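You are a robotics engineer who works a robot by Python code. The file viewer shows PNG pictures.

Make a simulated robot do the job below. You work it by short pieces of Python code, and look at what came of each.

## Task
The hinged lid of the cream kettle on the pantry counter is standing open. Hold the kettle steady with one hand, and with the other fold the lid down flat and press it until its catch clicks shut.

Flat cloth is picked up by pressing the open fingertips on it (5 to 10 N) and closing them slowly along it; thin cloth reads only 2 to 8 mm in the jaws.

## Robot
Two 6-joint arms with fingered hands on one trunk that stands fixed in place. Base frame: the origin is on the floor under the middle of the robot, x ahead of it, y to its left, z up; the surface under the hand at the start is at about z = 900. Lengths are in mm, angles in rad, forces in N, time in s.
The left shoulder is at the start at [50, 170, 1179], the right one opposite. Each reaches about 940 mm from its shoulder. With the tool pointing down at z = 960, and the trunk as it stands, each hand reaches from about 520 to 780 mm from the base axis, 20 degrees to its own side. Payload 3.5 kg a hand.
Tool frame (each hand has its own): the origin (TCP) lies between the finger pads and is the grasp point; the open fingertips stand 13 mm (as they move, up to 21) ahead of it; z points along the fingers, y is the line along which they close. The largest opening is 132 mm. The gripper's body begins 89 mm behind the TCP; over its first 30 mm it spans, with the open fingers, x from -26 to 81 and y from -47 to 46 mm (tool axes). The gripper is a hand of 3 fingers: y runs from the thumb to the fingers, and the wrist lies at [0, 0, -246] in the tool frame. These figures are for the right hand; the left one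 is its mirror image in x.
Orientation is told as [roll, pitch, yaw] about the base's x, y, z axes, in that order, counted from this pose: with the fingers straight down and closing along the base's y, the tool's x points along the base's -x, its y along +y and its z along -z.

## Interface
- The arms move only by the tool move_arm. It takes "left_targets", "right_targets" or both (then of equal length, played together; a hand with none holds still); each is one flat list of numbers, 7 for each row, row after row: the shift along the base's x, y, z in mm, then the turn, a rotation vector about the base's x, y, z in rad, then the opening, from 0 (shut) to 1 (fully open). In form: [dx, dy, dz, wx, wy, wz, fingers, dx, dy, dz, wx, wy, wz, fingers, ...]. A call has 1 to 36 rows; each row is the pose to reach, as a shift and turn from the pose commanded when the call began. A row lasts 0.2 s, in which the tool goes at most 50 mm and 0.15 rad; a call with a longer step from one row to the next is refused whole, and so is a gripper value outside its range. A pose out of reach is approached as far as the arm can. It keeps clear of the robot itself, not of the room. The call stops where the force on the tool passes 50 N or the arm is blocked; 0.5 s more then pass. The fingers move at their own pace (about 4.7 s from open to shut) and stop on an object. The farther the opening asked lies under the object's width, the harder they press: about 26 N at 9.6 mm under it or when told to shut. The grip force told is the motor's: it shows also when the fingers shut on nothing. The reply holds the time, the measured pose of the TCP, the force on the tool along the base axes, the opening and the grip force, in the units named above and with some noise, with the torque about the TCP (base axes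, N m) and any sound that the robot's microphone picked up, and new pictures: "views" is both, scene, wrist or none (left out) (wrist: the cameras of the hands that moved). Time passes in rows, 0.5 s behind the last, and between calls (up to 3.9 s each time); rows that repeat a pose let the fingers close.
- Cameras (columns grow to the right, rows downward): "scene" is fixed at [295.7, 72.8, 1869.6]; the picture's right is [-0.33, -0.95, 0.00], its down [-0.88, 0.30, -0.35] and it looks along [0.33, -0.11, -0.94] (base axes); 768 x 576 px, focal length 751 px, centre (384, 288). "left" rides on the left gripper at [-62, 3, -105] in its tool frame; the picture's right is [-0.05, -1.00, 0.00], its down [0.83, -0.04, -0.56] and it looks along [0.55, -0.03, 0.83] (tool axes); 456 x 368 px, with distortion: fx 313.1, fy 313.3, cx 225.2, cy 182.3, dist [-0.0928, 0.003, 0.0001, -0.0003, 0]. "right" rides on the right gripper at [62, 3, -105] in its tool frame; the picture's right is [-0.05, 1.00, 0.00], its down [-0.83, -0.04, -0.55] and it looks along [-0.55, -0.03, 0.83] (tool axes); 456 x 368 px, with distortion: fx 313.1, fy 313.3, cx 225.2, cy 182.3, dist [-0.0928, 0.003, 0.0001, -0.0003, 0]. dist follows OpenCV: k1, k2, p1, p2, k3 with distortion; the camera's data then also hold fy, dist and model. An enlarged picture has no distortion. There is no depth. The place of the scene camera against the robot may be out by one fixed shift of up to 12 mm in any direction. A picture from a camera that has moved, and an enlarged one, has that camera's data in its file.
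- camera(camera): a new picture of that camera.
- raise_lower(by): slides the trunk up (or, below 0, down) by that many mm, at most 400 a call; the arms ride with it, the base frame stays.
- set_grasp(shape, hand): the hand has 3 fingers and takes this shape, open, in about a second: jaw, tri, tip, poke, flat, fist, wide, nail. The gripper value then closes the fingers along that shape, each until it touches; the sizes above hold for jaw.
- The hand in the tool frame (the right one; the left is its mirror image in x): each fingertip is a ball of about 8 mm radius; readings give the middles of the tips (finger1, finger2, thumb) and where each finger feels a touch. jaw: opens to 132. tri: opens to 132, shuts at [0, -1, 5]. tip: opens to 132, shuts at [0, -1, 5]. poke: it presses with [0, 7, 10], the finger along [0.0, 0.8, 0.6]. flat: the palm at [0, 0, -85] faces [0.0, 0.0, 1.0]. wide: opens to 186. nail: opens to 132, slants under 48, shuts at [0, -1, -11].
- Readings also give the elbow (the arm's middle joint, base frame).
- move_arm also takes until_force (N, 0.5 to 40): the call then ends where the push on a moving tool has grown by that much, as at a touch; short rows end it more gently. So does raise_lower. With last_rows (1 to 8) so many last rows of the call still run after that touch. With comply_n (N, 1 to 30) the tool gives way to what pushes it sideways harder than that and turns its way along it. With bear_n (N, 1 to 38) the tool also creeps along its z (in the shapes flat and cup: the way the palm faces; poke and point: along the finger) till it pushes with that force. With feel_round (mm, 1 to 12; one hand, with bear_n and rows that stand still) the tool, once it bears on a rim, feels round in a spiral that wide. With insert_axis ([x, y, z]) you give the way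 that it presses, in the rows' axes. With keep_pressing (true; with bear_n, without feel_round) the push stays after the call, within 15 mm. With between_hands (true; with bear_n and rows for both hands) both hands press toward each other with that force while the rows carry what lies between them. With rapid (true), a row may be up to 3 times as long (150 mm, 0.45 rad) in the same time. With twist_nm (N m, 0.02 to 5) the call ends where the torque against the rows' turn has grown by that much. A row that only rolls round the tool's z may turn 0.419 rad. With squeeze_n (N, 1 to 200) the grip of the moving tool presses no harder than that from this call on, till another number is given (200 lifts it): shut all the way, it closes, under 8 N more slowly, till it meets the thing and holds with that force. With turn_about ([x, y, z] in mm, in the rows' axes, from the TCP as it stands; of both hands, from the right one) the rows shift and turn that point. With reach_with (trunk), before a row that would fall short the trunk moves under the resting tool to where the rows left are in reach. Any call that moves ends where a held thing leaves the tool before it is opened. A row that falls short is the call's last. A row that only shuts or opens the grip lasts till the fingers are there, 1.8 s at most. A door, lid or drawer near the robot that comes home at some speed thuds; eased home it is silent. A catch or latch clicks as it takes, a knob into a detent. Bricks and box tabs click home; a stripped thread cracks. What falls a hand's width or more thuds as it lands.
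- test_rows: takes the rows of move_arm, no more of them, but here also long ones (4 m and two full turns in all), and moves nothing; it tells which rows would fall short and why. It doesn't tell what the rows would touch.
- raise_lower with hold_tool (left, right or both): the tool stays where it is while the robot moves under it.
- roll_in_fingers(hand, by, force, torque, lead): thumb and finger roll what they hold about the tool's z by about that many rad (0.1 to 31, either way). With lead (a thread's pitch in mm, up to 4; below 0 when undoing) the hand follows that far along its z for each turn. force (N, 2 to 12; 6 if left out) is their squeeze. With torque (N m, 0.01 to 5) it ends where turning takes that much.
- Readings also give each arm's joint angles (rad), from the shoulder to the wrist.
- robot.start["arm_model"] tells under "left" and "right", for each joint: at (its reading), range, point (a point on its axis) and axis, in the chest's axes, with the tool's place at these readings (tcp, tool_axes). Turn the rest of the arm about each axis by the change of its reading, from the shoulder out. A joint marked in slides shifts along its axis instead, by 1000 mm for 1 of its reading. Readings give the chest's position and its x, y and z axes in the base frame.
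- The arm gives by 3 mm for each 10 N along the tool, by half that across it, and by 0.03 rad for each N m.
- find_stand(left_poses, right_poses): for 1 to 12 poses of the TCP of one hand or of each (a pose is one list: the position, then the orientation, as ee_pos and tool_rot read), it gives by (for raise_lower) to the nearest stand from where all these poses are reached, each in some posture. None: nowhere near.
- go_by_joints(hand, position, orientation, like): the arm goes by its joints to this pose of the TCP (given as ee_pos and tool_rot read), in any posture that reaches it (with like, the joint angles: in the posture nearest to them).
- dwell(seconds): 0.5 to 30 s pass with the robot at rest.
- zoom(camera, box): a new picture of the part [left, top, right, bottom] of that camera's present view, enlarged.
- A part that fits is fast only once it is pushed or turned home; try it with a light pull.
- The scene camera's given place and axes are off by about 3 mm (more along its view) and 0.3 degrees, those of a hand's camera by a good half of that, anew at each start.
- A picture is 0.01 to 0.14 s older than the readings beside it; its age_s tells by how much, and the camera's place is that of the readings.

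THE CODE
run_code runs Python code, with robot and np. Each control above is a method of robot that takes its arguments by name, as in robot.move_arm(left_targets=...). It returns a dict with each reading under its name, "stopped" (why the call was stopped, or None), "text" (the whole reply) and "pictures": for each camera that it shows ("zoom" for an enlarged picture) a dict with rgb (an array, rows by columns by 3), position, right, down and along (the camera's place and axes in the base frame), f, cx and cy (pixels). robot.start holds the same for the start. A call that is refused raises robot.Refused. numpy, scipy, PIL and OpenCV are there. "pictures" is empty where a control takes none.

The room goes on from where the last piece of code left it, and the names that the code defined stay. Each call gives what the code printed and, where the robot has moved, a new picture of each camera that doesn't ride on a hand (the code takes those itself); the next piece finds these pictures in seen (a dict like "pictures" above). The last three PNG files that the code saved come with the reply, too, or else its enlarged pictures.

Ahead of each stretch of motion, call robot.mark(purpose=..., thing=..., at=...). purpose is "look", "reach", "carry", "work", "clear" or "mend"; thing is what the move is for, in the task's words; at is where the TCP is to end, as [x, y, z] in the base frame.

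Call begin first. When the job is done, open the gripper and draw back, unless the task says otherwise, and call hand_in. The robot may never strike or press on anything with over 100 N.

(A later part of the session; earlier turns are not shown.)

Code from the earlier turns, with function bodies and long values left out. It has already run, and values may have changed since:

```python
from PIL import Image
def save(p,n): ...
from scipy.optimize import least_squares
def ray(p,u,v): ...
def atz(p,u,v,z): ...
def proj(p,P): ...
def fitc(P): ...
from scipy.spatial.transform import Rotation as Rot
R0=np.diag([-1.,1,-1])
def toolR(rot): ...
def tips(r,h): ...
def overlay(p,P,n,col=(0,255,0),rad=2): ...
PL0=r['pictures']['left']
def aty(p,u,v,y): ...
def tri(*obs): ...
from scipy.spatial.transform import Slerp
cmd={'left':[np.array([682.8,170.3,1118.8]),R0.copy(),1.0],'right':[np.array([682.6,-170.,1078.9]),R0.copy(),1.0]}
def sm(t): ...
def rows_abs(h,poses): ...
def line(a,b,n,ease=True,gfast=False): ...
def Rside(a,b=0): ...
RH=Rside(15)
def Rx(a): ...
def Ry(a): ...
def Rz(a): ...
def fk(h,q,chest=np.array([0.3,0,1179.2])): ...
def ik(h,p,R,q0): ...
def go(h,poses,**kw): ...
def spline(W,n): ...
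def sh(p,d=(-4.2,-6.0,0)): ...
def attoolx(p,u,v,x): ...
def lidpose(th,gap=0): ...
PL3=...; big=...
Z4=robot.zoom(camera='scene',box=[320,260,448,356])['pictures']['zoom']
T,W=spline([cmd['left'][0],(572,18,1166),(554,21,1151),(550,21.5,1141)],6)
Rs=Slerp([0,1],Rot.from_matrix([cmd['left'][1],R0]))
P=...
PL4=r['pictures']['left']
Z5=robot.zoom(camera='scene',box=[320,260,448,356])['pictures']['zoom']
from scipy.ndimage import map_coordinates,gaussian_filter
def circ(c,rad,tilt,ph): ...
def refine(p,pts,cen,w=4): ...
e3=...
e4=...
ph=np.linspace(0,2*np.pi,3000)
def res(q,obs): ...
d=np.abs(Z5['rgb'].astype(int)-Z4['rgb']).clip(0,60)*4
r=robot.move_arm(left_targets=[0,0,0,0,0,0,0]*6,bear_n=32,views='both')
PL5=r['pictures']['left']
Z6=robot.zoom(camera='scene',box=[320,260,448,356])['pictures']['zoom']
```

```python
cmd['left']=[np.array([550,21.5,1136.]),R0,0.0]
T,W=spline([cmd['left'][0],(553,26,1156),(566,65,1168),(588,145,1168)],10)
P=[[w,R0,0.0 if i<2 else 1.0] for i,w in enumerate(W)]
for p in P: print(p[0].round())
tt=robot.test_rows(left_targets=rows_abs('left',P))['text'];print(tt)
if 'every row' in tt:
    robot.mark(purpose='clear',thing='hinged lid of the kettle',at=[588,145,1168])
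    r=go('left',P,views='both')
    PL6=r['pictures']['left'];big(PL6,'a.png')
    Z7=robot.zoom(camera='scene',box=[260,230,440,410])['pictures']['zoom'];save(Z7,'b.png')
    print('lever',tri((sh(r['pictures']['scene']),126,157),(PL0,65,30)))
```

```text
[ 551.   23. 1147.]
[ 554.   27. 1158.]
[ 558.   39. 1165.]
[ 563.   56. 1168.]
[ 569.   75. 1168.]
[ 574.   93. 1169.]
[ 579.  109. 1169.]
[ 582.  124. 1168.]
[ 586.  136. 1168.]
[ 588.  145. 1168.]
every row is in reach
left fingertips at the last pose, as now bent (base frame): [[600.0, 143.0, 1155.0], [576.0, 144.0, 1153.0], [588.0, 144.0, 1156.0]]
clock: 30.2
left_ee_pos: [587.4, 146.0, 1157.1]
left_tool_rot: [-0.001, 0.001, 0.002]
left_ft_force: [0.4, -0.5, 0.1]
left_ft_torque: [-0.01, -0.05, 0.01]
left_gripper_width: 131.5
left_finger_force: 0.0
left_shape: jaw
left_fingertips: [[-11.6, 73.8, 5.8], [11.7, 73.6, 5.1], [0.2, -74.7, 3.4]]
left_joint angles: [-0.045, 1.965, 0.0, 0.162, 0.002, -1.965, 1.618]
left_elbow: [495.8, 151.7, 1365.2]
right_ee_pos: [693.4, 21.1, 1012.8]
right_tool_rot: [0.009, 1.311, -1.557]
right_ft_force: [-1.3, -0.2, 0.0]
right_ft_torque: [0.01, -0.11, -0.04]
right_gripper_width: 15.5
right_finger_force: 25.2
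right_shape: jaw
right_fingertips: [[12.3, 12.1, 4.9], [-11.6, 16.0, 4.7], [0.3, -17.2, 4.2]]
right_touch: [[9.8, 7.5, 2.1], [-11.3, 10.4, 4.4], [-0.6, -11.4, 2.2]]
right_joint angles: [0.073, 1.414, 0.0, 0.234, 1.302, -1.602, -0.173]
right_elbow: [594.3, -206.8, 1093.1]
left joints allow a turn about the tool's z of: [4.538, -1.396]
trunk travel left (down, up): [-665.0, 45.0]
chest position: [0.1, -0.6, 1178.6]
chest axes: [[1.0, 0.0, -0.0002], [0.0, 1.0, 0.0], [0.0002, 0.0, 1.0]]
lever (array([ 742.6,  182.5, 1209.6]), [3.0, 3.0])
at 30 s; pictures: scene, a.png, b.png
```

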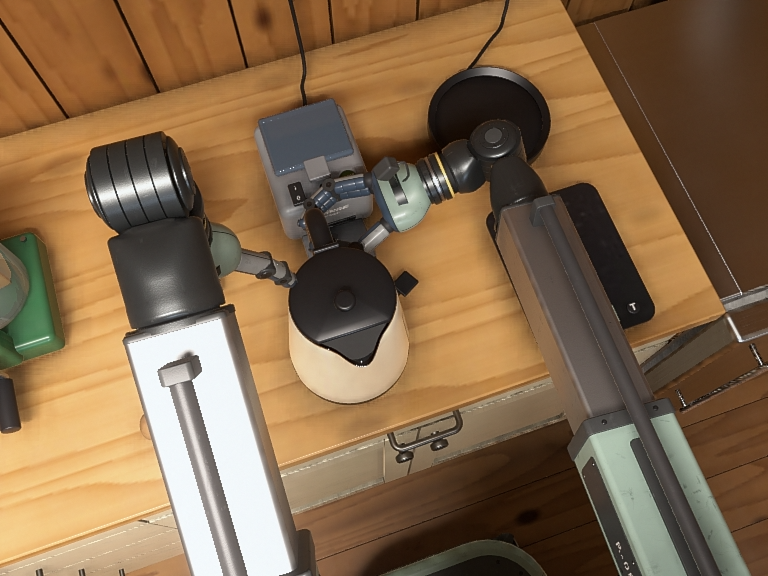

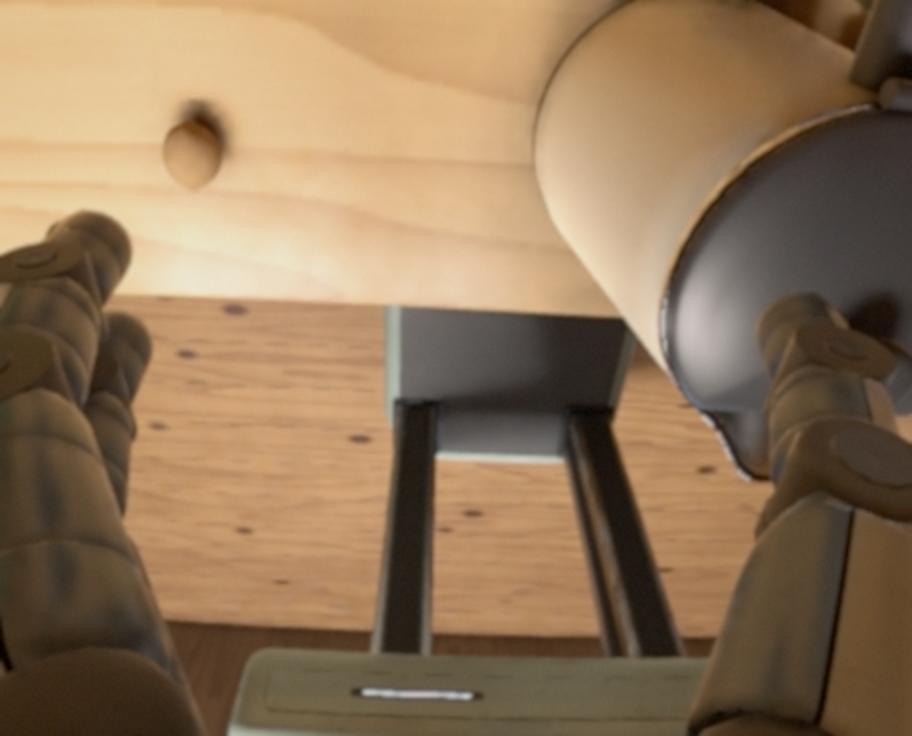

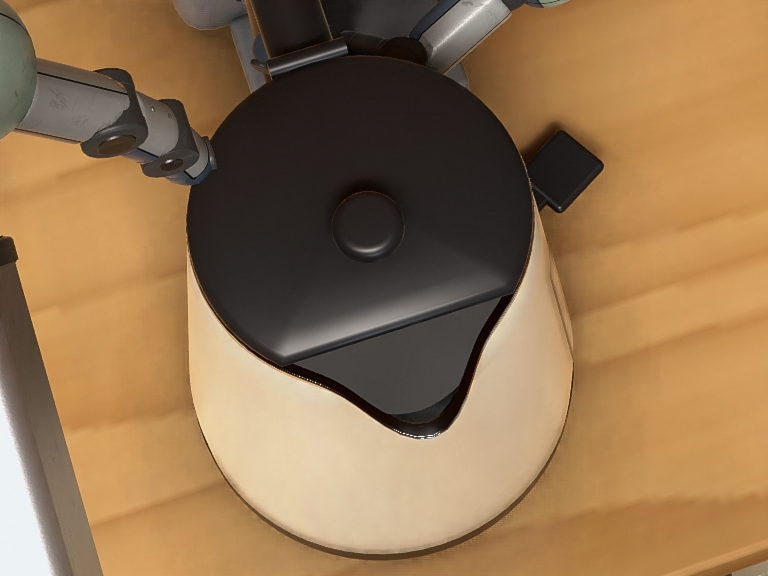

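```python
end=np.array([690,-115,1055.])
robot.mark(purpose='clear',thing='cream kettle (its handle)',at=end.tolist())
r=robot.move_arm(right_targets=[0,0,0,0,0,0,0.31]);print(r['right_gripper_width'],r['right_fingertips'],r['right_ft_force'],r['stopped'])
ft=np.array(r['right_fingertips'])
if ft[:2,1].min()>23 and ft[2,1]<-23:
    Pr=line(cmd['right'],[end,RH,0.31],10,gfast=True)
    for p in Pr:
        if p[0][1]<-95: p[2]=1.0
    cmd['left']=[np.array([587.5,145.5,1157.]),R0,1.0]
    Pl=line(cmd['left'],[np.array([588,200,1165.]),R0,1.0],10)
    r=robot.move_arm(right_targets=rows_abs('right',Pr),left_targets=rows_abs('left',Pl),views='both');print(r['text'])
    Z8=robot.zoom(camera='scene',box=[240,170,460,420])['pictures']['zoom'];save(Z8,'b.png')
    big(robot.zoom(camera='left',box=[300,20,456,250])['pictures']['zoom'],'a.png')
    big(r['pictures']['right'],'c.png',1)
```

```text
41.0 [[11.1, 27.6, 5.1], [-12.8, 28.5, 4.8], [0.0, -30.1, 5.6]] [0.9, 0.6, 0.8] None
clock: 33.9
left_ee_pos: [588.9, 199.1, 1164.1]
left_tool_rot: [0.001, 0.001, 0.002]
left_ft_force: [-0.4, 0.1, 0.4]
left_ft_torque: [0.0, 0.0, -0.01]
left_gripper_width: 131.5
left_finger_force: 0.1
left_shape: jaw
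left_fingertips: [[-11.6, 73.8, 5.8], [11.7, 73.6, 5.1], [0.2, -74.7, 3.4]]
left_joint angles: [0.054, 1.977, 0.0, 0.166, 0.0, -1.977, 1.518]
left_elbow: [493.9, 191.5, 1371.3]
right_ee_pos: [689.2, -114.6, 1056.0]
right_tool_rot: [-0.002, 1.311, -1.567]
right_ft_force: [0.1, 0.3, -0.5]
right_ft_torque: [0.04, -0.02, -0.01]
right_gripper_width: 130.6
right_finger_force: 0.0
right_shape: jaw
right_fingertips: [[11.6, 74.0, 5.0], [-12.4, 73.1, 4.6], [0.0, -74.2, 3.9]]
right_joint angles: [0.278, 1.48, 0.0, 0.25, 1.278, -1.819, -0.164]
right_elbow: [593.7, -326.8, 1126.2]
left joints allow a turn about the tool's z of: [4.538, -1.396]
right joints allow a turn about the tool's z of: [3.142, -2.793]
trunk travel left (down, up): [-665.0, 45.0]
chest position: [0.2, -0.8, 1178.6]
chest axes: [[1.0, 0.0, -0.0003], [0.0, 1.0, 0.0001], [0.0003, -0.0001, 1.0]]
at 34 s; pictures: scene, b.png, a.png, c.png
```

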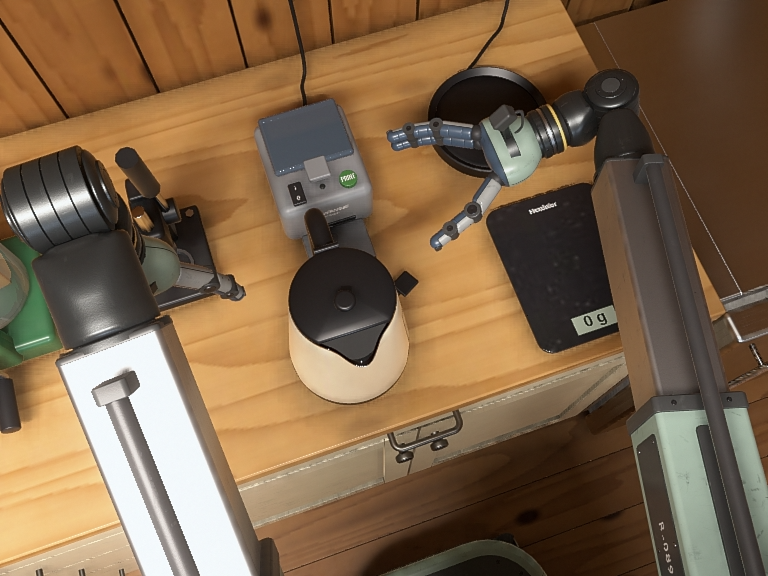

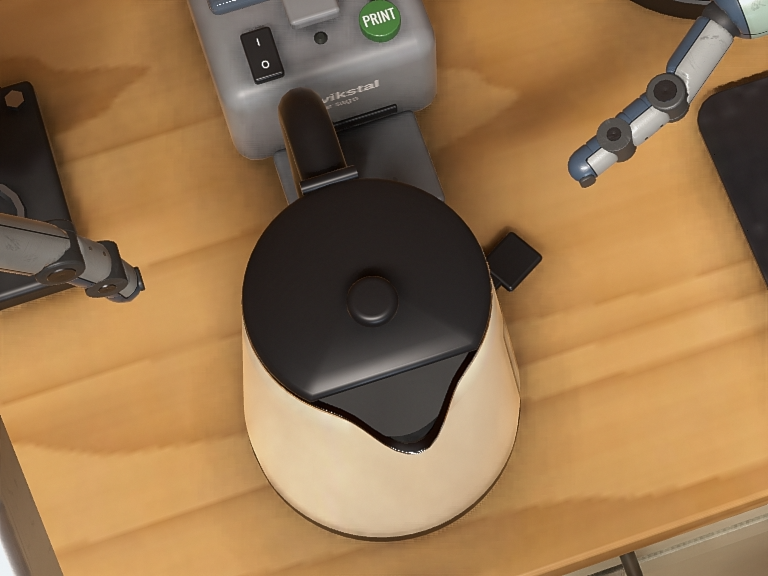

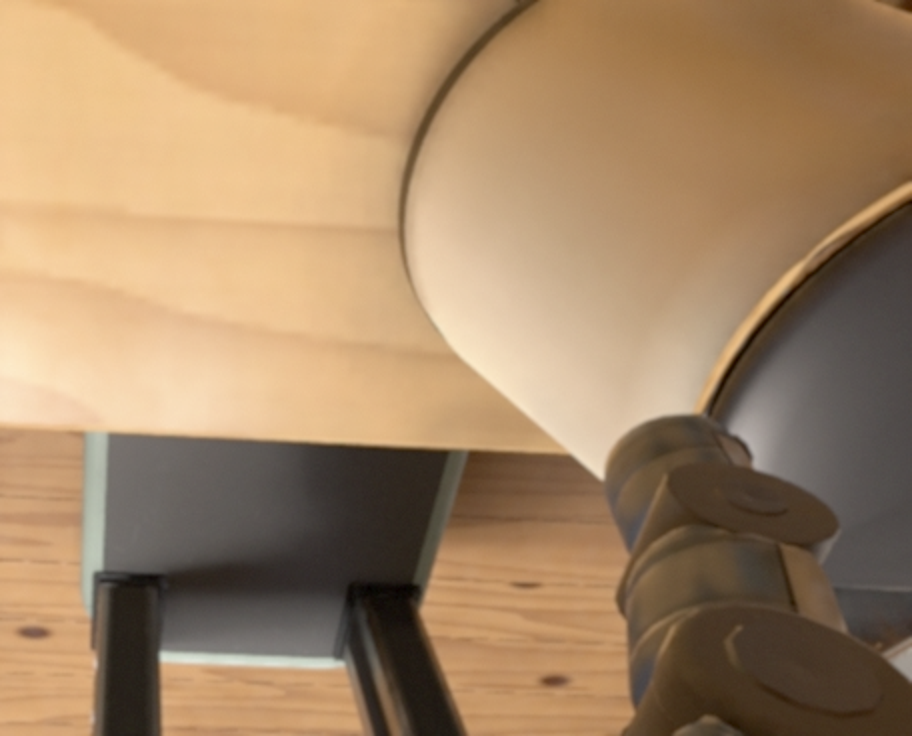

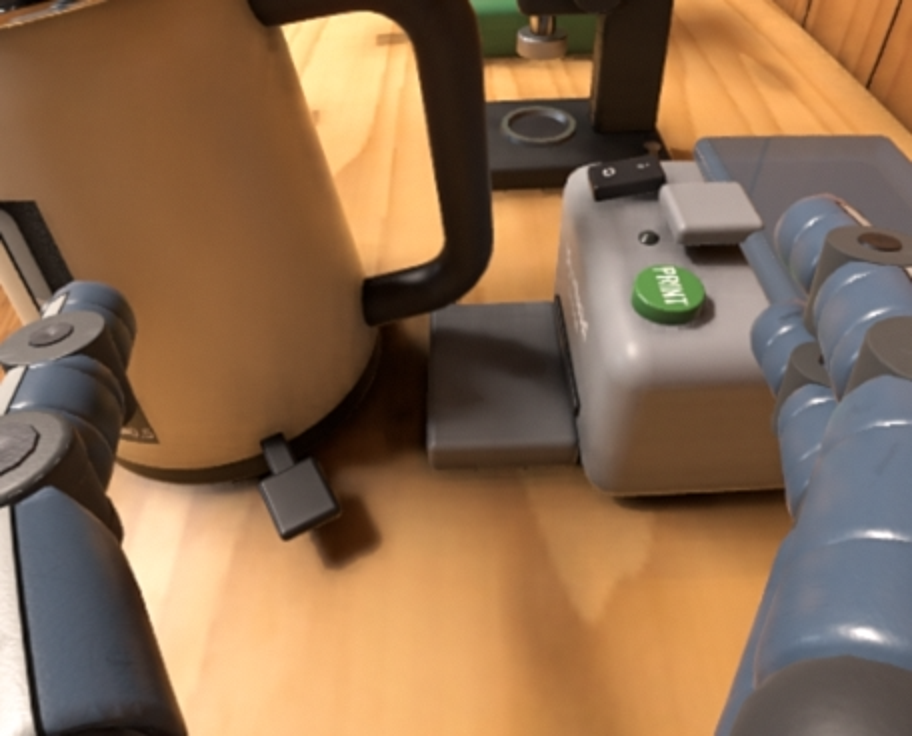

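Request:
hand_in()

```text
Handed in.
```

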